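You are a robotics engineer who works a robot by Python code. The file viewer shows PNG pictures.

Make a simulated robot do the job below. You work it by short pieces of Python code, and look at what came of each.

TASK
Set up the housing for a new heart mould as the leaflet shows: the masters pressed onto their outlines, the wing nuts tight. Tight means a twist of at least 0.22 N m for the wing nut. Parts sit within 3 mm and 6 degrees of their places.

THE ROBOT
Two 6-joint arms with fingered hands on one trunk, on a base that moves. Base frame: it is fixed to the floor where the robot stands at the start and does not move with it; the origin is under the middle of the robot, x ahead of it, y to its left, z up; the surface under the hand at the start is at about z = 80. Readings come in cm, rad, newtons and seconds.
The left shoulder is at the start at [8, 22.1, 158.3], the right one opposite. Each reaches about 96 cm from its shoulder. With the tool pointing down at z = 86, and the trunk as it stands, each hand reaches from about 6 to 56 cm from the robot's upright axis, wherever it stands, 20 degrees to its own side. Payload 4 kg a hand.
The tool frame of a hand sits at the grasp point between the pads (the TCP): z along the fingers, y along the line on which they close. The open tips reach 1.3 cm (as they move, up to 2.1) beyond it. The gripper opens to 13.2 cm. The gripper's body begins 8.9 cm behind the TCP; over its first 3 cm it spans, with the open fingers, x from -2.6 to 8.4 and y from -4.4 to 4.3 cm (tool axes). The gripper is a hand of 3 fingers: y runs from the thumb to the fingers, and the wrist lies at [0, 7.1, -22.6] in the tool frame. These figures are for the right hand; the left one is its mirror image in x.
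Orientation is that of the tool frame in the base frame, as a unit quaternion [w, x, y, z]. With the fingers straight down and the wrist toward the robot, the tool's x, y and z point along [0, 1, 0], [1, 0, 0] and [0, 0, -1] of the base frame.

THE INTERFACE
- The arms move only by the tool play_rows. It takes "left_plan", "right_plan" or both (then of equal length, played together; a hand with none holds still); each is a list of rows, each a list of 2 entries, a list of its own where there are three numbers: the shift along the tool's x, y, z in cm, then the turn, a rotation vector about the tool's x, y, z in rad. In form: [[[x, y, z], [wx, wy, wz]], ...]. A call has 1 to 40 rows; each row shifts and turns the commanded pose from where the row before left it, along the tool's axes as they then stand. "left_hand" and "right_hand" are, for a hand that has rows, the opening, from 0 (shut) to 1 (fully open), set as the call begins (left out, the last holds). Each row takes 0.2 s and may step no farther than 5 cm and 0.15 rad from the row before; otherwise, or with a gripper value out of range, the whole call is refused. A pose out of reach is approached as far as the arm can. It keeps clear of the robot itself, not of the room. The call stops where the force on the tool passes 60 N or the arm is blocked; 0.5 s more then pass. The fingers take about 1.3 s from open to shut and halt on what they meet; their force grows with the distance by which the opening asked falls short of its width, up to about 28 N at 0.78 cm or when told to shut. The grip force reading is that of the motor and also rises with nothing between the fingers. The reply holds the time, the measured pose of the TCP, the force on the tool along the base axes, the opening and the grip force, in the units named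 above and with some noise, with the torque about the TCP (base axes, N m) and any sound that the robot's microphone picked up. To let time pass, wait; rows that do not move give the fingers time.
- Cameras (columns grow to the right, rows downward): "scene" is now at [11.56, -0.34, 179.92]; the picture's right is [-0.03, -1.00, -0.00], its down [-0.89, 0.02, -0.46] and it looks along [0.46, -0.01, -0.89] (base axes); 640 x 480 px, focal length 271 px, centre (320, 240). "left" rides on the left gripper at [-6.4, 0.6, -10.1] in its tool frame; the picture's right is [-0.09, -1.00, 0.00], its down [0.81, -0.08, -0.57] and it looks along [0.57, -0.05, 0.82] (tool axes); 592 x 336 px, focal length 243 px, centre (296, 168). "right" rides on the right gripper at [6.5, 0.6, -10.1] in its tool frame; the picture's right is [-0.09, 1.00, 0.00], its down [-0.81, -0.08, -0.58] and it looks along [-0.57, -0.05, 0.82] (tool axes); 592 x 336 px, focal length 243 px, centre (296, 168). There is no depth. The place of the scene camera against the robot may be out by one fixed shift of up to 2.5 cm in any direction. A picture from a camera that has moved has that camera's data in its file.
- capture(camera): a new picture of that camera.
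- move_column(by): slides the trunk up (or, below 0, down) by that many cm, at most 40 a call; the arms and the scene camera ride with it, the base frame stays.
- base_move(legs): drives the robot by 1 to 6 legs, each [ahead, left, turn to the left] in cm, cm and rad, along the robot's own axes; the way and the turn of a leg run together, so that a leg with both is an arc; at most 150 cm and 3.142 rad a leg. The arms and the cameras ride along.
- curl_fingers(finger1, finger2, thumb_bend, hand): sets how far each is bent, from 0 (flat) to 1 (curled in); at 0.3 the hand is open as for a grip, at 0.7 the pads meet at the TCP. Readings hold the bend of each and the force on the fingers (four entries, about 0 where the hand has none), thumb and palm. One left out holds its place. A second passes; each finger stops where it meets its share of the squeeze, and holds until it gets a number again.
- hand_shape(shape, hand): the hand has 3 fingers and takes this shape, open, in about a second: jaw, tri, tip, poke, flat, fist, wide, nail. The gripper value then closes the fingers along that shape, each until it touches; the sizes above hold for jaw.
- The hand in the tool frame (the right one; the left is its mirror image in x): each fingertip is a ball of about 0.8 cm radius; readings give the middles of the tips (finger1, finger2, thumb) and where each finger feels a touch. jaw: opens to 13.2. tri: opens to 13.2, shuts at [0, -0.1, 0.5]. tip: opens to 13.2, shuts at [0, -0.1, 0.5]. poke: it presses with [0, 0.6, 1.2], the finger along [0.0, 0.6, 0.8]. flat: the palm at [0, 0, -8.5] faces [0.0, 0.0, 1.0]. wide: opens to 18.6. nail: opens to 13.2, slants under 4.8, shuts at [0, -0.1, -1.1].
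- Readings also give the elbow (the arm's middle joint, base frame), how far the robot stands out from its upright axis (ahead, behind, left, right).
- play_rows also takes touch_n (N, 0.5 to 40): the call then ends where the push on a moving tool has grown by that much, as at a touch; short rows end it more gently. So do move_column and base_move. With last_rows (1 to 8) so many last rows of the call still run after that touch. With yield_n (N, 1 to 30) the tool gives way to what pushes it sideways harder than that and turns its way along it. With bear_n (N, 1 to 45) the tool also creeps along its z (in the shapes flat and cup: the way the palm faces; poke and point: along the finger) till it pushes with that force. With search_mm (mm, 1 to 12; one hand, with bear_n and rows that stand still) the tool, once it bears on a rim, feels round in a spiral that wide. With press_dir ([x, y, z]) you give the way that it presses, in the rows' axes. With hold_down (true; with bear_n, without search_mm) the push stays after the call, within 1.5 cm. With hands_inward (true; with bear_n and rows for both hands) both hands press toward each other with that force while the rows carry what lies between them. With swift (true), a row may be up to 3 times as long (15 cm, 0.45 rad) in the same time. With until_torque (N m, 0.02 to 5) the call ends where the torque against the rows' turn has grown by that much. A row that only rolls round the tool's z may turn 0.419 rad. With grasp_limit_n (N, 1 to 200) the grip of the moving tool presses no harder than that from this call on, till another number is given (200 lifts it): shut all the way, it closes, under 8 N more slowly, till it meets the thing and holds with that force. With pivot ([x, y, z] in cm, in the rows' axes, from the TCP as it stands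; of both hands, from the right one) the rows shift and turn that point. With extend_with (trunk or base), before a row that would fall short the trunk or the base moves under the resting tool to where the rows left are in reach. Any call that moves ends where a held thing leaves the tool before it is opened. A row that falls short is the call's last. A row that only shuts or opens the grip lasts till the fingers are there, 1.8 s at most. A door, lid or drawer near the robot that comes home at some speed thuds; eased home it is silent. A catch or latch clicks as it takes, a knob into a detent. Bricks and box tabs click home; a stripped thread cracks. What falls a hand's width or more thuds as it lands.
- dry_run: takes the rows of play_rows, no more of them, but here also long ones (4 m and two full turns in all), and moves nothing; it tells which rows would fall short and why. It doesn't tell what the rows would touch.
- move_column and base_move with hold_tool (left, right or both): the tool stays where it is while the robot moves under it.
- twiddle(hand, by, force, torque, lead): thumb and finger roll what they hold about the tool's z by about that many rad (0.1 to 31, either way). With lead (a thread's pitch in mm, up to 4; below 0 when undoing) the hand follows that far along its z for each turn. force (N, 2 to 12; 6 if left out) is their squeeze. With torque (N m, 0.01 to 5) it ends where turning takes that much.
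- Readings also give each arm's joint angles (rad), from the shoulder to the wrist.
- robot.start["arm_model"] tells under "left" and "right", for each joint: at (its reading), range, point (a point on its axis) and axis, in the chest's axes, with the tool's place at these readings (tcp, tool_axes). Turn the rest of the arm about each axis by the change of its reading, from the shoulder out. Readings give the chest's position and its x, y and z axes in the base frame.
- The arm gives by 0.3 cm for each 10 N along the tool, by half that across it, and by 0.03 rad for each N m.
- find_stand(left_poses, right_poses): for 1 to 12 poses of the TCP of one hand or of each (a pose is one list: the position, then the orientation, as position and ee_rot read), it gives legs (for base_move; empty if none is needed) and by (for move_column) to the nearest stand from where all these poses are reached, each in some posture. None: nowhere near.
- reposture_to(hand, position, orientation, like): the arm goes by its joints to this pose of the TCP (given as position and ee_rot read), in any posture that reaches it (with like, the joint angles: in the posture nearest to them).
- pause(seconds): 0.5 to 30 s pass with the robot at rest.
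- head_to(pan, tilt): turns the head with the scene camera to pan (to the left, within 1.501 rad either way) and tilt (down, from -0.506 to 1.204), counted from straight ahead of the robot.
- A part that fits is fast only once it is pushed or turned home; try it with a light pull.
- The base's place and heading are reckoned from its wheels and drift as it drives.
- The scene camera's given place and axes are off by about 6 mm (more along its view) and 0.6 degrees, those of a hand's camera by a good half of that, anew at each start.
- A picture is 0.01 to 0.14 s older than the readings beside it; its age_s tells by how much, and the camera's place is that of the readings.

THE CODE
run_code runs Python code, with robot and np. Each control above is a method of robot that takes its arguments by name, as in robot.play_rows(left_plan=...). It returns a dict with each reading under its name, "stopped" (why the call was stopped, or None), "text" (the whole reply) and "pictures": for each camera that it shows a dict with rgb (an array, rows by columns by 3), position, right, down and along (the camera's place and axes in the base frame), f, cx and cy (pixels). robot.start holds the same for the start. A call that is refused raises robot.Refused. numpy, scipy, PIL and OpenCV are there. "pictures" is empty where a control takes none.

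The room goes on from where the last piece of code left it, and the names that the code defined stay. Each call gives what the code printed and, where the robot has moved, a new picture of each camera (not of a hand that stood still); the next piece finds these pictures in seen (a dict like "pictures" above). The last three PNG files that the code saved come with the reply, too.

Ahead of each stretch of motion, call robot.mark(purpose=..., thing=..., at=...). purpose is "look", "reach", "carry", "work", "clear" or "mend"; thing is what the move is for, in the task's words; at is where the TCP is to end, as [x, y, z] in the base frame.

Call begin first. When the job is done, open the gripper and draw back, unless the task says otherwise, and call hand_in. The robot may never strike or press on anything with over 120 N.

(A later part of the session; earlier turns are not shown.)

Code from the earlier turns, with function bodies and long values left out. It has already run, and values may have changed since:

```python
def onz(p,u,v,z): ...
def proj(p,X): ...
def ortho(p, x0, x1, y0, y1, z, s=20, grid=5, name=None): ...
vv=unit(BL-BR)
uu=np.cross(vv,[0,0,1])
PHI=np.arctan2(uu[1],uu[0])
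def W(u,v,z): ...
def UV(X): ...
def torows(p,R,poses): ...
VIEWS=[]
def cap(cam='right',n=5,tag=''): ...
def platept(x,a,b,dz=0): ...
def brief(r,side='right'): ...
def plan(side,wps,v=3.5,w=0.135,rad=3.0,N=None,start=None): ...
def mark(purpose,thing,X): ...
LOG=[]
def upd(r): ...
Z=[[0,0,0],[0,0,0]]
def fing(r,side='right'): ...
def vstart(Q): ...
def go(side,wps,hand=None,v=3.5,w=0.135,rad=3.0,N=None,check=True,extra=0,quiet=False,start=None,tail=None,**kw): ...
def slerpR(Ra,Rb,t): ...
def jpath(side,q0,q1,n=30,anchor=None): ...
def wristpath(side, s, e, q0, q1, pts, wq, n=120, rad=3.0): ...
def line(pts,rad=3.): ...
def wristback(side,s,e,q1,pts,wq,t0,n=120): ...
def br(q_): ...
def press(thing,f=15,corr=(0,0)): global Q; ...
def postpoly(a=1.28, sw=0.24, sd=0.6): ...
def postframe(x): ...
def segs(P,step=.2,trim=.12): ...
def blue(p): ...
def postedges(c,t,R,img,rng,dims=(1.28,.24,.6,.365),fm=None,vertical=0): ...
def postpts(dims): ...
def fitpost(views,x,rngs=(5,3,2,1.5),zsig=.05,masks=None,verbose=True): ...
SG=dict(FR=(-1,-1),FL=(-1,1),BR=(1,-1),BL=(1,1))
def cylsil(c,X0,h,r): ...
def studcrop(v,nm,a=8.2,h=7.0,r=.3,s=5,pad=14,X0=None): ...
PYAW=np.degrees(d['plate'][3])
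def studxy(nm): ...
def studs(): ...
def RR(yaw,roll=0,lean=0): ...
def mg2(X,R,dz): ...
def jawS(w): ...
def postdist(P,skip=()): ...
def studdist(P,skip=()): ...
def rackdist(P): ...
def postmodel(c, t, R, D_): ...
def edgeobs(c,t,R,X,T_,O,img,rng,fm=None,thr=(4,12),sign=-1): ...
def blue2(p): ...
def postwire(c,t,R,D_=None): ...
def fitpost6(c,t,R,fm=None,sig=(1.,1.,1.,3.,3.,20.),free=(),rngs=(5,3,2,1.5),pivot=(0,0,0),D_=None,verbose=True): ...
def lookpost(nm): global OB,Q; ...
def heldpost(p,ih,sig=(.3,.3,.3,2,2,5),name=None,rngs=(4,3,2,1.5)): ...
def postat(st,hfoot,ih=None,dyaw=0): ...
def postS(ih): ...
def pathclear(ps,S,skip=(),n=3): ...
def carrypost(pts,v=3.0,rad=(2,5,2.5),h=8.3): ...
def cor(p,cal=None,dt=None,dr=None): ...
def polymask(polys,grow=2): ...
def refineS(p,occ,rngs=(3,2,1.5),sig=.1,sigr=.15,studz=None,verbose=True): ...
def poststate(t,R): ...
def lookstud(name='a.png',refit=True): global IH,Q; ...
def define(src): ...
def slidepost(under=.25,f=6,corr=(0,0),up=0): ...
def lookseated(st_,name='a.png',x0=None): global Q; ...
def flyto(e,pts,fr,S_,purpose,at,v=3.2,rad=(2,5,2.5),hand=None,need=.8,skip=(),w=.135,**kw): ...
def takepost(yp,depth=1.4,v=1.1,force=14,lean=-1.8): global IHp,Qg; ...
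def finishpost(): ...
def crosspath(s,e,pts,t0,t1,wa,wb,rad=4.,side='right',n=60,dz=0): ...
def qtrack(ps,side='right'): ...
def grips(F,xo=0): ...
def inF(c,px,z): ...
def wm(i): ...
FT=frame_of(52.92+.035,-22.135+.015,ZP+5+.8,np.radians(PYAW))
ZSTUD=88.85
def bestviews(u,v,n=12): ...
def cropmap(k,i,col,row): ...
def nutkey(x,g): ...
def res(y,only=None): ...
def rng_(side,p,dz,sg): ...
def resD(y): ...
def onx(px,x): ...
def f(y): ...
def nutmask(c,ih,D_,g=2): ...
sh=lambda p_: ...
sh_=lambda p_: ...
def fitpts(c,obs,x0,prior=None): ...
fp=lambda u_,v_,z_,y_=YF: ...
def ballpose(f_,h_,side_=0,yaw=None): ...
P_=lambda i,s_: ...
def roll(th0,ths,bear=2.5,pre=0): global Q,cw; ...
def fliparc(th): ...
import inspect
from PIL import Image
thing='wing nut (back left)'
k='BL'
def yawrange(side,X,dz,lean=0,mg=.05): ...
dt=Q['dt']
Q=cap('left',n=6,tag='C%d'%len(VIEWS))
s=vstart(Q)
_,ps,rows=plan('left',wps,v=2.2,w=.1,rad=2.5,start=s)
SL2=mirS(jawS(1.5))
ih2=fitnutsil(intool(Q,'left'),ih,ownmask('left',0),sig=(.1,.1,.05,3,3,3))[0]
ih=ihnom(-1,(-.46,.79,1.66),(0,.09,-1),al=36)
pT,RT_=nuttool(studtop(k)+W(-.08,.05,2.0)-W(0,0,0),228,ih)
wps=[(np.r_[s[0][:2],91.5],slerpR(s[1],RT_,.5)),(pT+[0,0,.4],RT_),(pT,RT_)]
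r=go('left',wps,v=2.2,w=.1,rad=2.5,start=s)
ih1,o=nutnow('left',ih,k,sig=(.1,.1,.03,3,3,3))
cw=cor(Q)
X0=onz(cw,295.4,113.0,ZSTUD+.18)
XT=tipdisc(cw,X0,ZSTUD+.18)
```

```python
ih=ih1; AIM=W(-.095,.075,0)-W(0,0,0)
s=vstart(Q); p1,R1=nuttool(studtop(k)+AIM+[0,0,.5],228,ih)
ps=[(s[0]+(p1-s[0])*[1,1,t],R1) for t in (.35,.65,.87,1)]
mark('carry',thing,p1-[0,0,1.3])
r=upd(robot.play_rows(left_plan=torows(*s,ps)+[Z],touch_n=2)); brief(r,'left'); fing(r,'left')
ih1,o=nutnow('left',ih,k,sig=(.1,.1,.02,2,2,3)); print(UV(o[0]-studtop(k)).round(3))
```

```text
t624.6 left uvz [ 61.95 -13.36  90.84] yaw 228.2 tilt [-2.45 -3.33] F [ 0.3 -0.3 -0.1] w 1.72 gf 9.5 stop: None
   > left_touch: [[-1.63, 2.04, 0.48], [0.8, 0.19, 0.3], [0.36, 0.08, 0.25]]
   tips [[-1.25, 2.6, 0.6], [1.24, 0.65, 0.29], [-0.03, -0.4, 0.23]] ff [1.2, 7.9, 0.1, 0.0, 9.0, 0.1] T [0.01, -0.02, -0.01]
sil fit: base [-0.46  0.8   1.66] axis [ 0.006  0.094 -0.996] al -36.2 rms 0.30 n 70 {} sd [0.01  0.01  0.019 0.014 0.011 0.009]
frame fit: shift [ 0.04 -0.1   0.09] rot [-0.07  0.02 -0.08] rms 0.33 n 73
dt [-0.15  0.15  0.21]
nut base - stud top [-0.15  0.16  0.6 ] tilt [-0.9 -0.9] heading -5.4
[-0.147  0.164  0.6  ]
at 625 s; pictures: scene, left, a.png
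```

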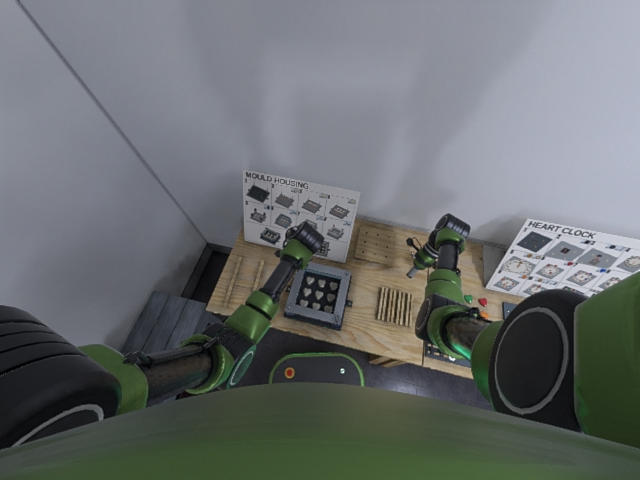

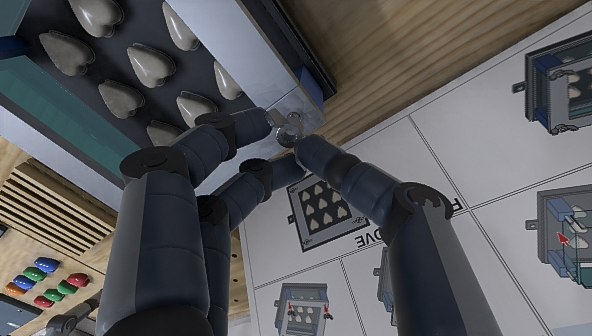

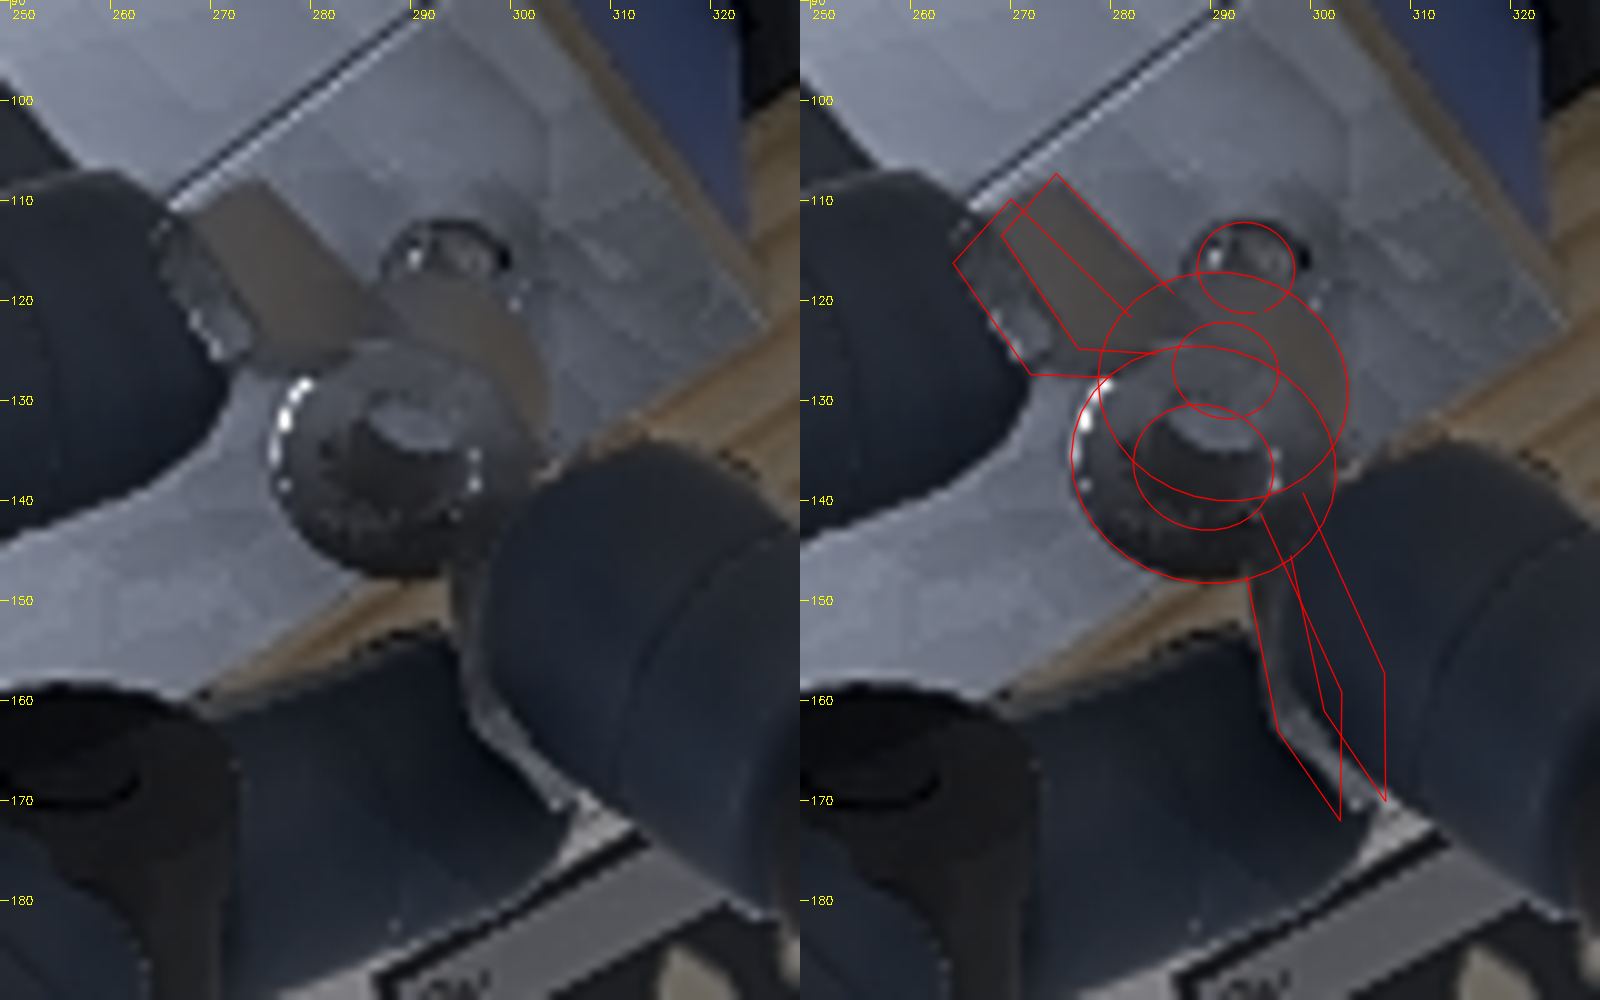

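```python
define('''
def ortho(c,X,z,half=3.0,res=.02):
    g=np.arange(-half,half,res); A,B=np.meshgrid(g,g); x=UV(X)
    P=W(x[0],x[1],z)+(-B.ravel())[:,None]*uu+(-A.ravel())[:,None]*vv
    uv=proj(c,P)-.5
    return cv2.remap(c['rgb'],uv[:,0].reshape(A.shape).astype(np.float32),uv[:,1].reshape(A.shape).astype(np.float32),cv2.INTER_CUBIC)
''')
Qa=VIEWS[-2]; Qb=VIEWS[-1]; print(Qa['tag'],Qb['tag'],UV(Qa['dt']),UV(Qb['dt']))
Ia=ortho(cor(Qa),studtop(k),87.48); Ib=ortho(cor(Qb),studtop(k),87.48)
ga=Ia.mean(2); gb=Ib.mean(2); mix=np.dstack([ga,gb,gb]).astype(np.uint8)
im=np.hstack([Ia,Ib,mix]); im=np.clip(im*1.5,0,255).astype(np.uint8); Image.fromarray(im).resize((1800,600),Image.BICUBIC).save('a.png')
```

```text
S268 S269 [-0.11087817  0.04659422  0.3035686 ] [-0.15242529  0.14867366  0.21098152]
at 625 s; pictures: a.png
```

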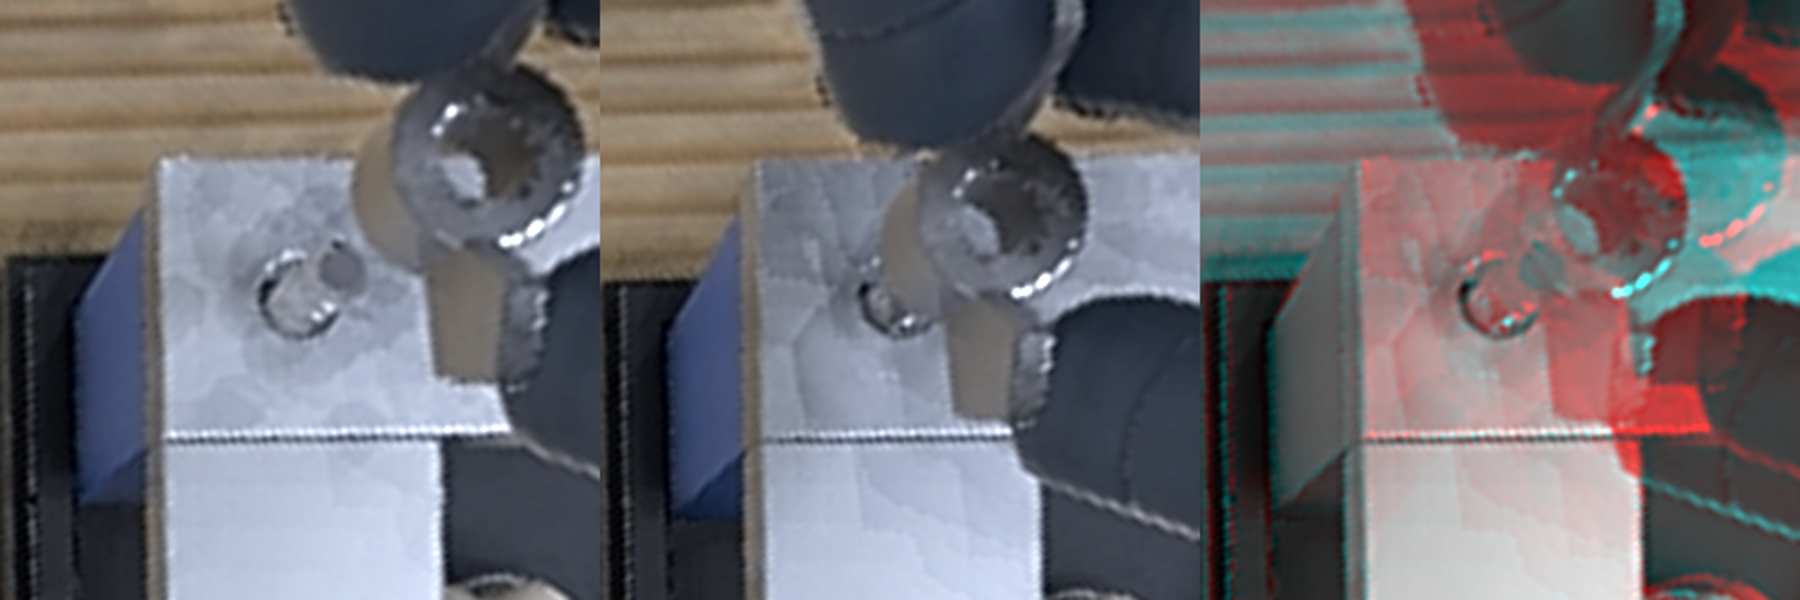

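```python
s=vstart(Q); d=W(.055,-.063,-.22)-W(0,0,0)
r=upd(robot.play_rows(left_plan=torows(*s,[(s[0]+d*[1,1,.5],s[1]),(s[0]+d,s[1])])+[Z],touch_n=1.5)); brief(r,'left'); fing(r,'left')
ih1,o=nutnow('left',ih1,k,sig=(.1,.1,.02,2,2,3)); print(UV(o[0]-studtop(k)).round(3))
define('''
def cmp2(Qa,Qb,k,name='b.png',half=2.0):
    Ia=ortho(cor(Qa),studtop(k),87.48,half,.01); Ib=ortho(cor(Qb),studtop(k),87.48,half,.01)
    ga=Ia.mean(2); gb=Ib.mean(2); gb=gb*ga.mean()/gb.mean(); mix=np.clip(np.dstack([ga,gb,gb]),0,255).astype(np.uint8)
    im=np.clip(np.hstack([Ia,Ib,mix])*1.5,0,255).astype(np.uint8); Image.fromarray(im).resize((1800,600),Image.BICUBIC).save(name); return Ia,Ib
''')
Ia,Ib=cmp2(Qa,Q,k)
```

```text
t625.5 left uvz [ 62.08 -13.45  90.59] yaw 228.1 tilt [-2.44 -3.31] F [-0.  -0.9  0.3] w 1.72 gf 9.0 stop: None
   > left_touch: [[-1.65, 1.98, 0.47], [0.78, 0.21, 0.28], [0.42, 0.09, 0.29]]
   tips [[-1.25, 2.6, 0.6], [1.24, 0.65, 0.29], [-0.03, -0.4, 0.23]] ff [1.1, 7.9, 0.0, 0.0, 8.9, 0.1] T [-0.03, 0.04, -0.03]
sil fit: base [-0.46  0.8   1.65] axis [ 0.011  0.087 -0.996] al -36.0 rms 0.30 n 66 {} sd [0.009 0.01  0.019 0.015 0.011 0.009]
frame fit: shift [-0.01 -0.01  0.  ] rot [-0.07  0.01 -0.08] rms 0.35 n 71
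Traceback (most recent call last):
  File "code393", line 3, in <module>
    ih1,o=nutnow('left',ih1,k,sig=(.1,.1,.02,2,2,3)); print(UV(o[0]-studtop(k)).round(3))
          ~~~~~~^^^^^^^^^^^^^^^^^^^^^^^^^^^^^^^^^^^^
  File "code193", line 2, in studxy
    def studxy(nm): return UV(platept(d['plate'],SG[nm][0]*8.2,SG[nm][1]*8.2))[:2]
                                      ~^^^^^^^^^
IndexError: only integers, slices (`:`), ellipsis (`...`), numpy.newaxis (`None`) and integer or boolean arrays are valid indices
at 625 s; pictures: scene
```

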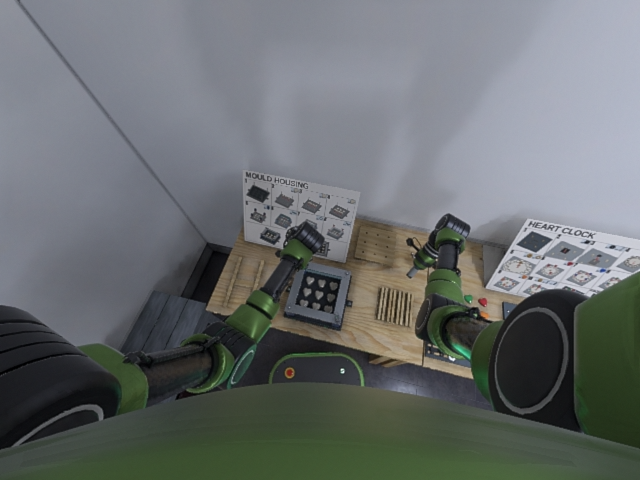

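```python
import gc
c_=[x for x in gc.get_objects() if isinstance(x,dict) and 'plate' in x and x is not globals()]
print([(list(x.keys())[:20]) for x in c_])
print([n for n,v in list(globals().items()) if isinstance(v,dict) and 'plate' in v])
import types
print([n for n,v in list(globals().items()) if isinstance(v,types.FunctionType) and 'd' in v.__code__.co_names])
print(SG); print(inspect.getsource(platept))
print(UV(XT),UV(X0),UV(pT+RT_@ihnom(-1,(-.46,.79,1.66),(0,.09,-1),al=36)[0]), UV(p1+R1@ih[0]-AIM))
```

```text
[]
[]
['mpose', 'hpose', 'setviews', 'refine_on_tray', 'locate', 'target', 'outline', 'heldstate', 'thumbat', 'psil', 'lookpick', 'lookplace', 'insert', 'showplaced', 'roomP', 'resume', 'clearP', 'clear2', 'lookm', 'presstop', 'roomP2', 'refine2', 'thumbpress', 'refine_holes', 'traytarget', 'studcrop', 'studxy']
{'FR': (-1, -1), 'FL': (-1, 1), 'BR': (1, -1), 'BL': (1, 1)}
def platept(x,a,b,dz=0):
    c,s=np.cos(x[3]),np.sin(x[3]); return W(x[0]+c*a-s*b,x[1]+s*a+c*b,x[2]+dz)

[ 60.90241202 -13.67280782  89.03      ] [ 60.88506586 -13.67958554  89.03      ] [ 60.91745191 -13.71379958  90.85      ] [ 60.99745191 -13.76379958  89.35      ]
at 625 s; pictures: none, as the robot has not moved
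```

```python
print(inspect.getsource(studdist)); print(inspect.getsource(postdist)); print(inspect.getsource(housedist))
print(UV(FT[0]), np.degrees(np.arctan2(FT[1][1,0],FT[1][0,0])-PHI))
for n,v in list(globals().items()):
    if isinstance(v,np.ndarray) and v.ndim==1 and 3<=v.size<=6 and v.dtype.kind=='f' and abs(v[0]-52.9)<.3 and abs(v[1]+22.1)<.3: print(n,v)
import os; print(os.listdir('.'))
```

```text
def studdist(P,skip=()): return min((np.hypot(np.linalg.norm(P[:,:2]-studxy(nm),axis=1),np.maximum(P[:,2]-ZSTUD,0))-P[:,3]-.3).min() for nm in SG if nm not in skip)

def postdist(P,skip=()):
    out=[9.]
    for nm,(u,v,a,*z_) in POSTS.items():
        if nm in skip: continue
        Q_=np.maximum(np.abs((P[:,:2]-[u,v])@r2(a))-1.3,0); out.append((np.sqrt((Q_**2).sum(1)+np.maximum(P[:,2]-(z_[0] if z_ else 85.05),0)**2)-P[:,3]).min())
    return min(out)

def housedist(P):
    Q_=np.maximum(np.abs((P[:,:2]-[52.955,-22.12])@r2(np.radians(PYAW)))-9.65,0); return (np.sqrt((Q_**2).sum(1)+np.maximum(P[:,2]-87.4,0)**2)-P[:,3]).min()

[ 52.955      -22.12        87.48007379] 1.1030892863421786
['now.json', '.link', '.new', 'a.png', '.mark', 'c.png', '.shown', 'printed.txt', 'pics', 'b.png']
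at 625 s; pictures: none, as the robot has not moved
```

```python
print(PYAW)
th_=np.radians(PYAW); BLxy=np.array([60.99745191-.035,-13.76379958-.015]); Rm_=np.array([[np.cos(th_),-np.sin(th_)],[np.sin(th_),np.cos(th_)]])
PC=BLxy-Rm_@[8.2,8.2]; print(PC)
STUDXY={nm:PC+Rm_@(8.2*np.array(SG[nm],float)) for nm in SG}
define('''
def studxy(nm): return STUDXY[nm].copy()
''')
print({nm:UV(studtop(nm)).round(3) for nm in SG})
ih1,o=nutnow('left',ih1,k,sig=(.1,.1,.02,2,2,3)); print(UV(o[0]-studtop(k)).round(3))
define('''
def cmp2(Qa,Qb,k,name='b.png',half=2.0):
    Ia=ortho(cor(Qa),studtop(k),87.48,half,.01); Ib=ortho(cor(Qb),studtop(k),87.48,half,.01)
    ga=Ia.mean(2); gb=Ib.mean(2); gb=gb*ga.mean()/gb.mean(); mix=np.clip(np.dstack([ga,gb,gb]),0,255).astype(np.uint8)
    im=np.clip(np.hstack([Ia,Ib,mix])*1.5,0,255).astype(np.uint8); Image.fromarray(im).resize((1800,600),Image.BICUBIC).save(name); return Ia,Ib
''')
Ia,Ib=cmp2(Qa,Q,k)
```

```text
1.1030892863421784
[ 52.92183265 -22.135141  ]
{'FR': array([ 44.916, -30.476,  88.85 ]), 'FL': array([ 44.6 , -14.08,  88.85]), 'BR': array([ 61.313, -30.161,  88.85 ]), 'BL': array([ 60.997, -13.764,  88.85 ])}
sil fit: base [-0.46  0.8   1.65] axis [ 0.01   0.086 -0.996] al -36.0 rms 0.30 n 66 {} sd [0.009 0.01  0.019 0.015 0.011 0.009]
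frame fit: shift [-0.01 -0.01  0.  ] rot [-0.07  0.01 -0.07] rms 0.35 n 71
dt [-0.14  0.16  0.21]
nut base - stud top [-0.01  0.1   0.36] tilt [-0.4 -0.8] heading -5.8
[-0.011  0.097  0.356]
at 625 s; pictures: a.png, b.png
```

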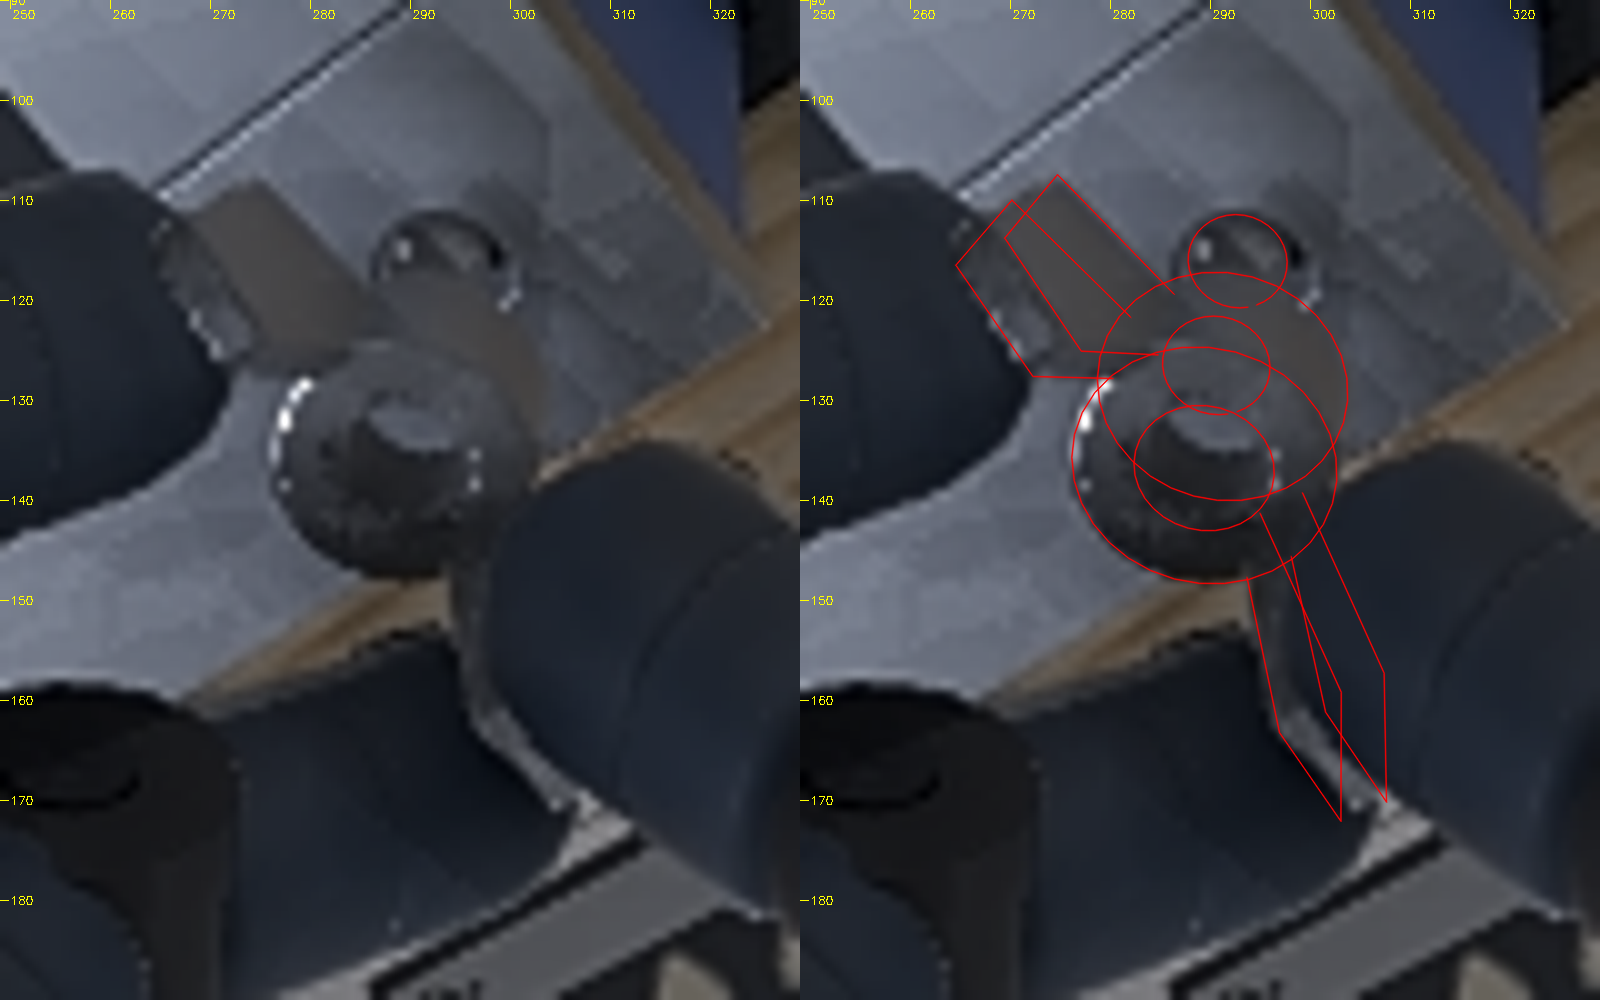

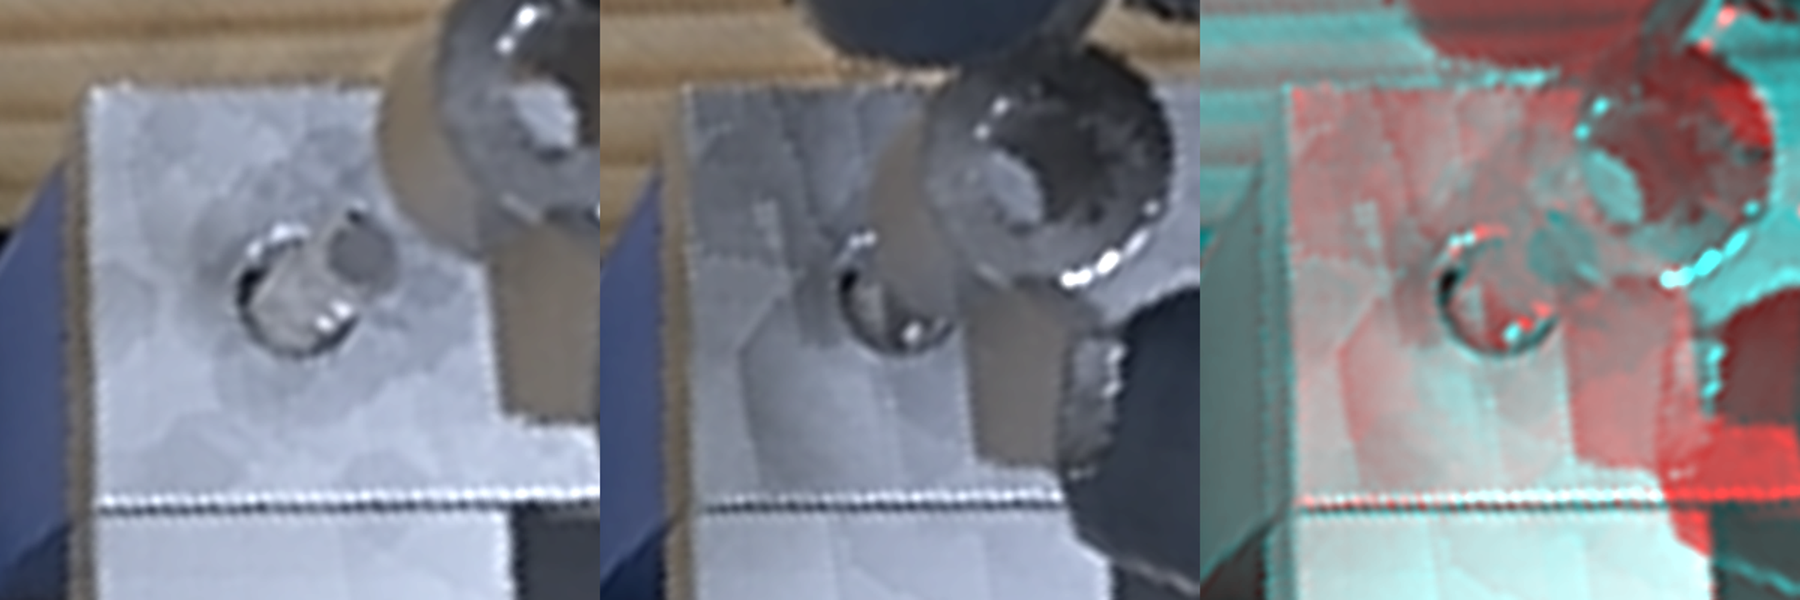

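```python
s=vstart(Q)
q0=qtrack([s],'left')[0][:7]
for dd in [(0,0,-.25),(.055,-.063,-.22),(-.06,0,-.15),(-.03,0,-.15),(-.06,0,0)]:
    q1=qtrack([(s[0]+W(*dd)-W(0,0,0),s[1])],'left')[0][:7]; print(dd,((q1-q0)*1000).round(1))
for L in LOG[-5:]: print(L['t'],L['left_joint angles'],L['chest position'],UV(np.array(L['left_position'])).round(2))
for v_ in VIEWS[-4:]: print(v_['tag'],UV(v_['t0']).round(3),UV(v_['dt']).round(3),UV(cor(v_)['t']).round(3),np.degrees([v_['R'][:,2]@uu,v_['R'][:,2]@vv]).round(2))
```

```text
(0, 0, -0.25) [-0.   1.4  0.  -9.1 -1.6  6.5  4.5]
(0.055, -0.063, -0.22) [ -1.2   3.1   0.  -10.5  -1.8   5.5   5.3]
(-0.06, 0, -0.15) [-0.3 -0.9  0.  -3.4 -0.9  3.4  2.7]
(-0.03, 0, -0.15) [-0.2 -0.   0.  -4.4 -0.9  3.6  2.7]
(-0.06, 0, 0) [-0.3 -1.7  0.   2.1  0.  -0.5  0. ]
620.0 [-0.34, 0.353, 0.0, 0.841, -0.658, -1.087, -1.587] [23.32, -25.91, 154.83] [65.84 -5.27 81.63]
621.0 [-0.34, 0.353, 0.0, 0.845, -0.658, -1.091, -1.59] [23.3, -26.04, 156.77] [65.91 -5.44 83.55]
623.4 [-0.513, 0.127, 0.0, 1.426, -0.543, -1.274, -1.99] [23.26, -26.06, 156.77] [ 62.1  -13.33  92.43]
624.6 [-0.522, 0.119, 0.0, 1.384, -0.579, -1.22, -1.939] [23.25, -26.07, 156.78] [ 62.05 -13.46  90.95]
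625.5 [-0.524, 0.124, 0.0, 1.37, -0.581, -1.213, -1.934] [23.26, -26.08, 156.77] [ 62.12 -13.47  90.66]
S268 [ 62.028 -13.368  92.363] [-0.111  0.047  0.304] [ 61.917 -13.322  92.666] [-3.79 -4.27]
S269 [ 61.948 -13.362  90.839] [-0.152  0.149  0.211] [ 61.795 -13.214  91.05 ] [-2.45 -3.33]
S270 [ 62.078 -13.446  90.594] [-0.152  0.149  0.211] [ 61.926 -13.298  90.805] [-2.44 -3.31]
S271 [ 62.078 -13.446  90.594] [-0.143  0.165  0.208] [ 61.935 -13.282  90.802] [-2.44 -3.31]
at 625 s; pictures: none, as the robot has not moved
```

```python
ihS=ih1
off=[(-.025,0,-.06),(-.048,0,-.13),(-.058,0,-.2),(-.062,0,-.27),(-.065,0,-.34)]
r=upd(robot.play_rows(left_plan=torows(*s,[(s[0]+W(*x)-W(0,0,0),s[1]) for x in off])+[Z]*2,touch_n=1.5)); brief(r,'left'); fing(r,'left')
ih1,o=nutnow('left',ihS,k,sig=(.1,.1,.03,3,3,3)); print(UV(o[0]-studtop(k)).round(3))
Ia,Ib=cmp2(Qa,Q,k)
```

```text
t627.0 left uvz [ 61.89 -13.49  90.01] yaw 228.1 tilt [-2.42 -3.29] F [-1.2  0.2 -0.2] w 1.66 gf 9.0 stop: None
   > left_mean force: [0.06, -0.21, -0.13]
   > left_touch: [[-1.58, 2.0, 0.47], [0.81, 0.22, 0.37], [0.45, 0.08, 0.26]]
   > right_mean force: [-0.11, 0.01, 0.16]
   tips [[-1.18, 2.46, 0.58], [1.24, 0.65, 0.29], [-0.03, -0.4, 0.23]] ff [1.3, 7.9, 0.0, 0.0, 9.1, 0.1] T [0.0, -0.02, -0.01]
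sil fit: base [-0.48  0.81  1.65] axis [ 0.038  0.085 -0.996] al -35.3 rms 0.30 n 67 {} sd [0.013 0.013 0.027 0.015 0.012 0.009]
frame fit: shift [-0.04 -0.04 -0.15] rot [-0.04 -0.02 -0.15] rms 0.36 n 65
dt [-0.1   0.2   0.36]
nut base - stud top [-0.17  0.11 -0.07] tilt [ 0.8 -1.8] heading -6.6
[-0.172  0.112 -0.075]
at 627 s; pictures: scene, left, a.png, b.png
```

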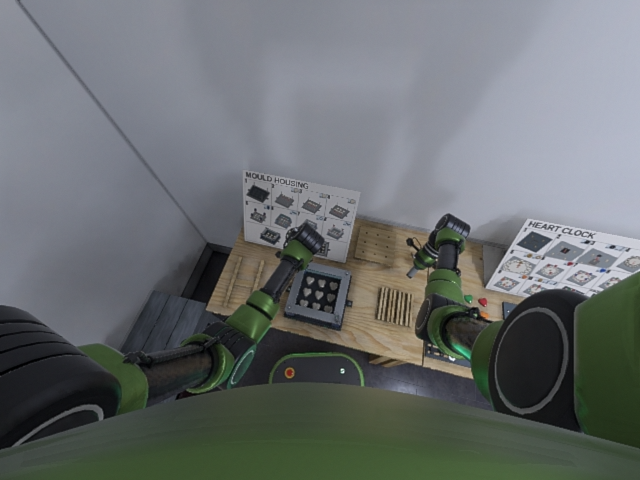

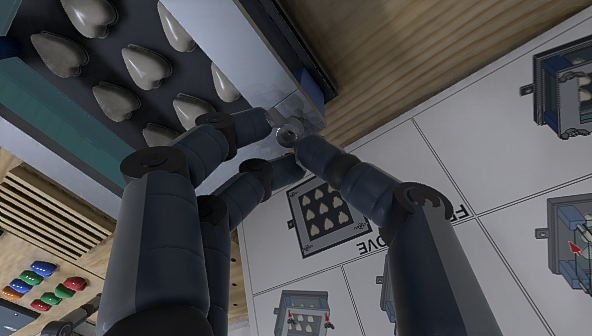

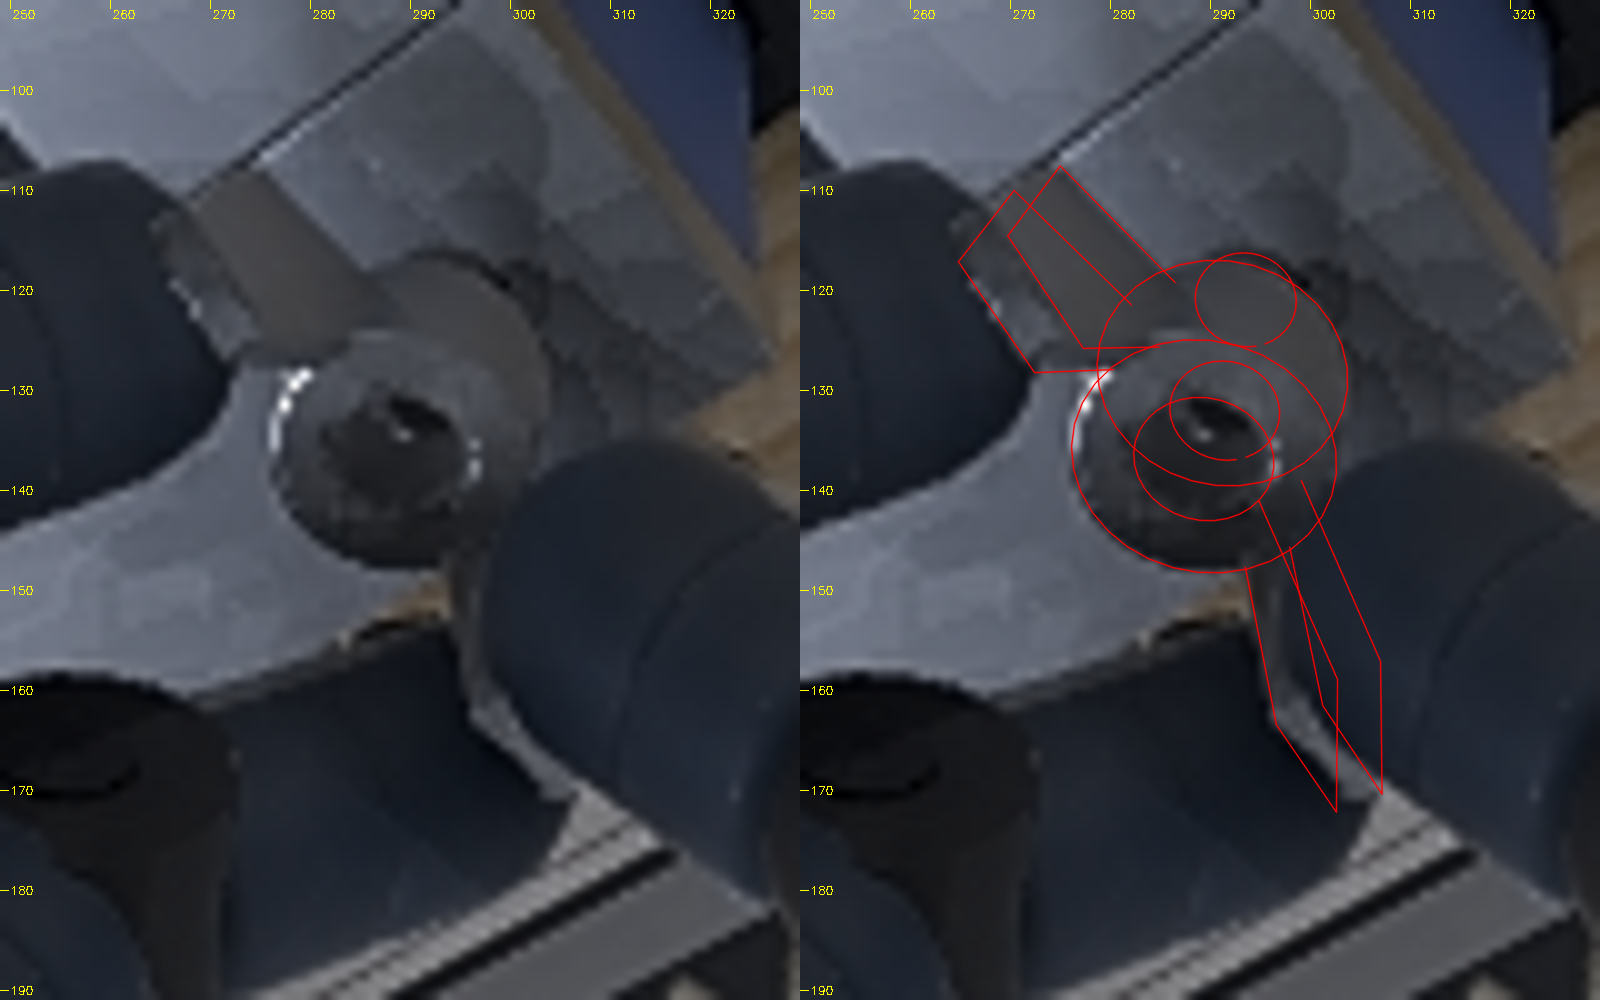

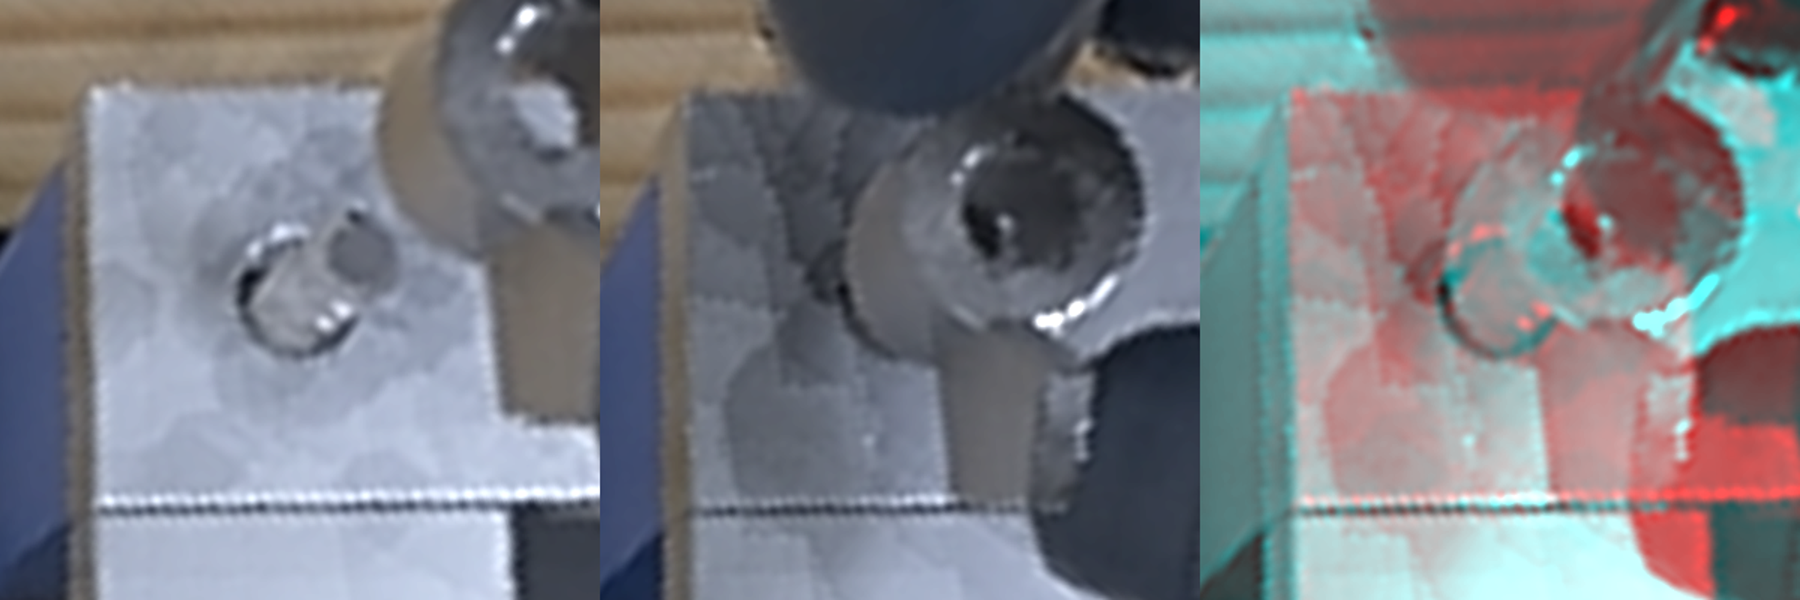

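```python
s=vstart(Q)
off=[(.03,-.01,-.1),(.05,-.02,-.21),(.06,-.025,-.32),(.065,-.03,-.42),(.07,-.03,-.5)]
mark('carry',thing,s[0]-[0,0,.7])
r=upd(robot.play_rows(left_plan=torows(*s,[(s[0]+W(*x)-W(0,0,0),s[1]) for x in off])+[Z]*2,touch_n=2)); brief(r,'left'); fing(r,'left')
ih1,o=nutnow('left',ih1,k,sig=(.1,.1,.03,3,3,3)); print(UV(o[0]-studtop(k)).round(3))
```

```text
t628.6 left uvz [ 62.11 -13.49  89.62] yaw 228.1 tilt [-2.42 -3.28] F [-0.2  1.6  0. ] w 1.59 gf 9.3 stop: None
   > left_mean force: [-0.73, 1.02, 0.63]
   > left_touch: [[-1.65, 1.84, 0.47], [0.84, 0.22, 0.29], [0.42, 0.11, 0.26]]
   > right_mean force: [0.18, -0.15, -0.14]
   tips [[-1.18, 2.46, 0.58], [1.24, 0.65, 0.29], [-0.03, -0.4, 0.23]] ff [0.8, 7.7, 0.0, 0.0, 9.8, 0.0] T [0.02, 0.01, -0.01]
sil fit: base [-0.58  0.77  1.63] axis [ 0.103  0.107 -0.989] al -33.2 rms 0.30 n 54 {} sd [0.014 0.015 0.027 0.018 0.012 0.025]
frame fit: shift [0.08 0.08 0.05] rot [-0.08 -0.02 -0.19] rms 0.34 n 63
dt [-0.19  0.12  0.31]
nut base - stud top [-0.08  0.11 -0.49] tilt [ 2.7 -5.3] heading -8.9
[-0.081  0.115 -0.494]
at 629 s; pictures: scene, left, a.png
```

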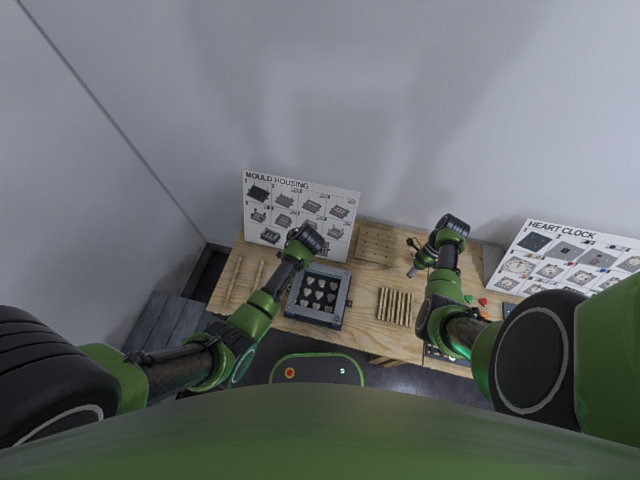

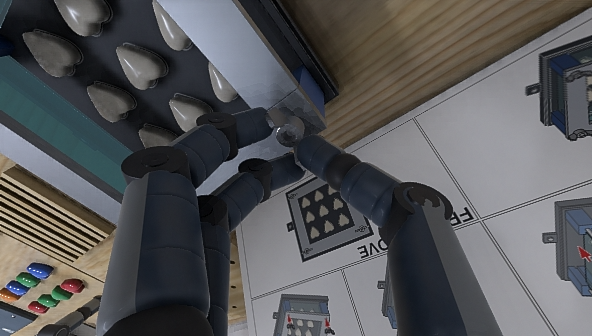

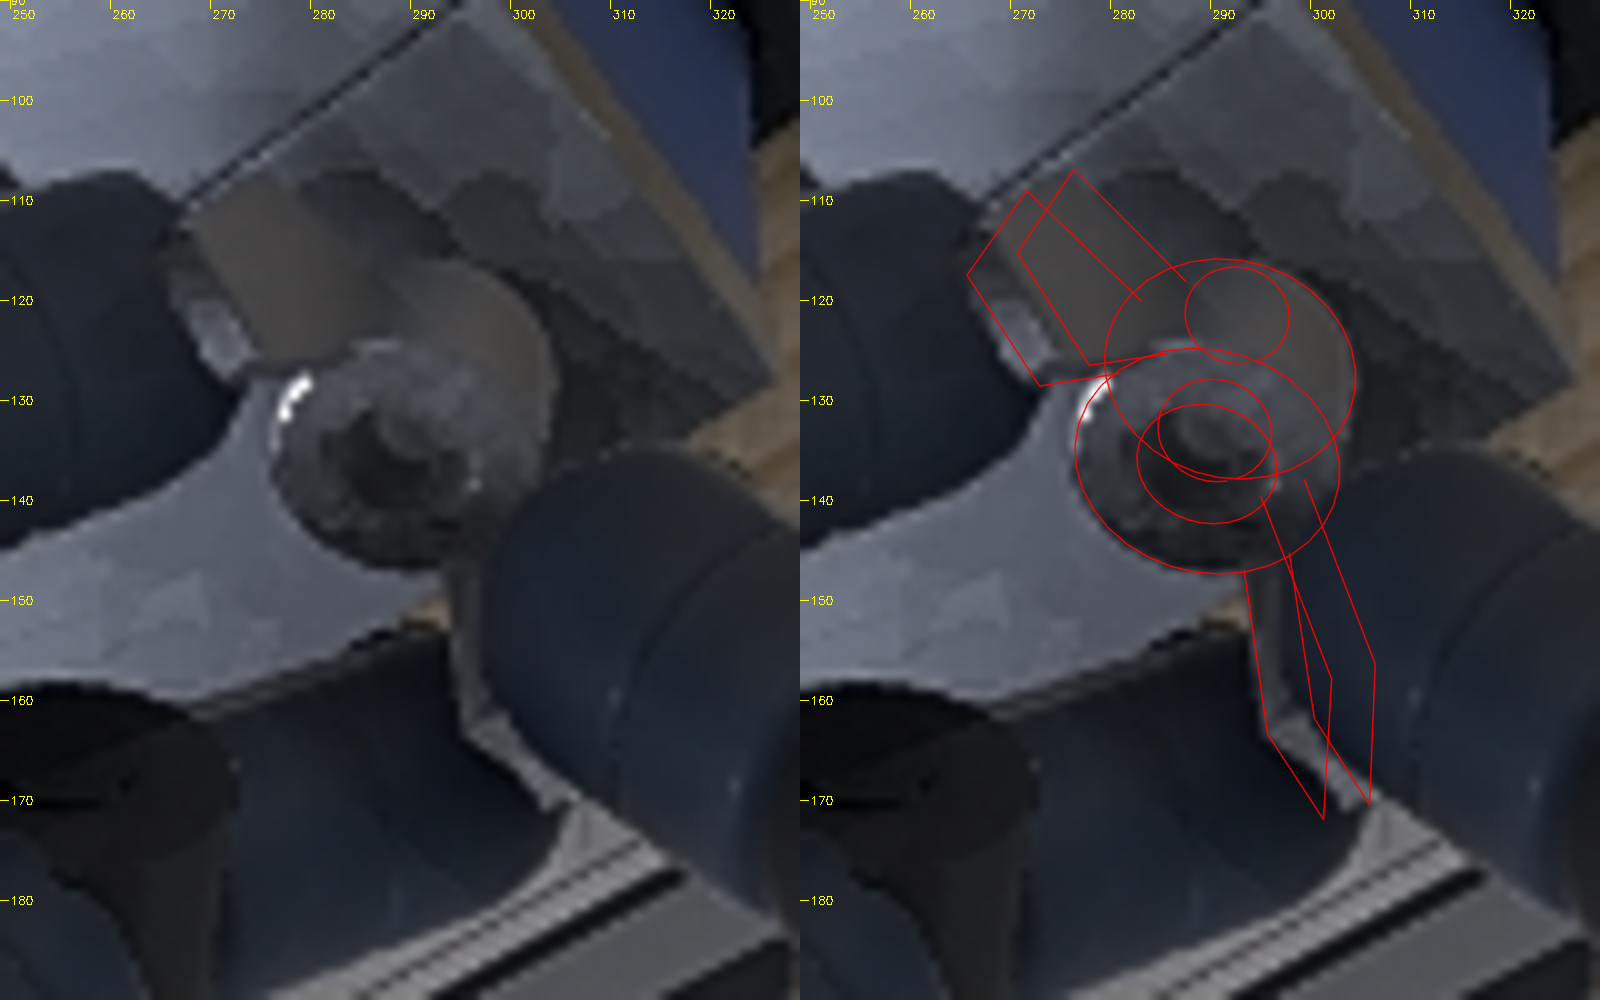

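```python
s=vstart(Q)
off=[(-.04,.07,-.03),(-.06,.11,-.06)]
pd=[float(x) for x in s[1].T@np.array([0,0,-1.])]
mark('work',thing,s[0]-[0,0,.3])
r=upd(robot.play_rows(left_plan=torows(*s,[(s[0]+W(*x)-W(0,0,0),s[1]) for x in off])+[Z]*3,bear_n=2.5,press_dir=pd)); brief(r,'left'); fing(r,'left')
ih1,o=nutnow('left',ih1,k,sig=(.1,.1,.05,3,3,3)); print(UV(o[0]-studtop(k)).round(3))
```

```text
t629.9 left uvz [ 62.05 -13.32  89.33] yaw 228.0 tilt [-2.43 -3.37] F [-0.4  1.3  1.4] w 1.59 gf 9.7 stop: None
   > left_mean force: [-0.51, 0.07, 0.26]
   > left_touch: [[-1.57, 1.9, 0.47], [0.83, 0.17, 0.29], [0.32, 0.08, 0.35]]
   > right_mean force: [0.11, 0.07, -0.22]
   tips [[-1.18, 2.46, 0.58], [1.24, 0.65, 0.29], [-0.03, -0.4, 0.23]] ff [0.8, 8.1, 0.1, 0.1, 9.8, 0.0] T [0.04, -0.01, 0.02]
sil fit: base [-0.49  0.84  1.65] axis [ 0.049  0.06  -0.997] al -33.6 rms 0.31 n 64 {} sd [0.023 0.021 0.041 0.016 0.012 0.012]
frame fit: shift [-0.    0.04  0.09] rot [-0.07 -0.01 -0.26] rms 0.39 n 64
dt [-0.18  0.08  0.22]
nut base - stud top [-0.13  0.13 -0.89] tilt [ 2.2 -1.1] heading -8.5
[-0.127  0.128 -0.891]
at 630 s; pictures: scene, left, a.png
```

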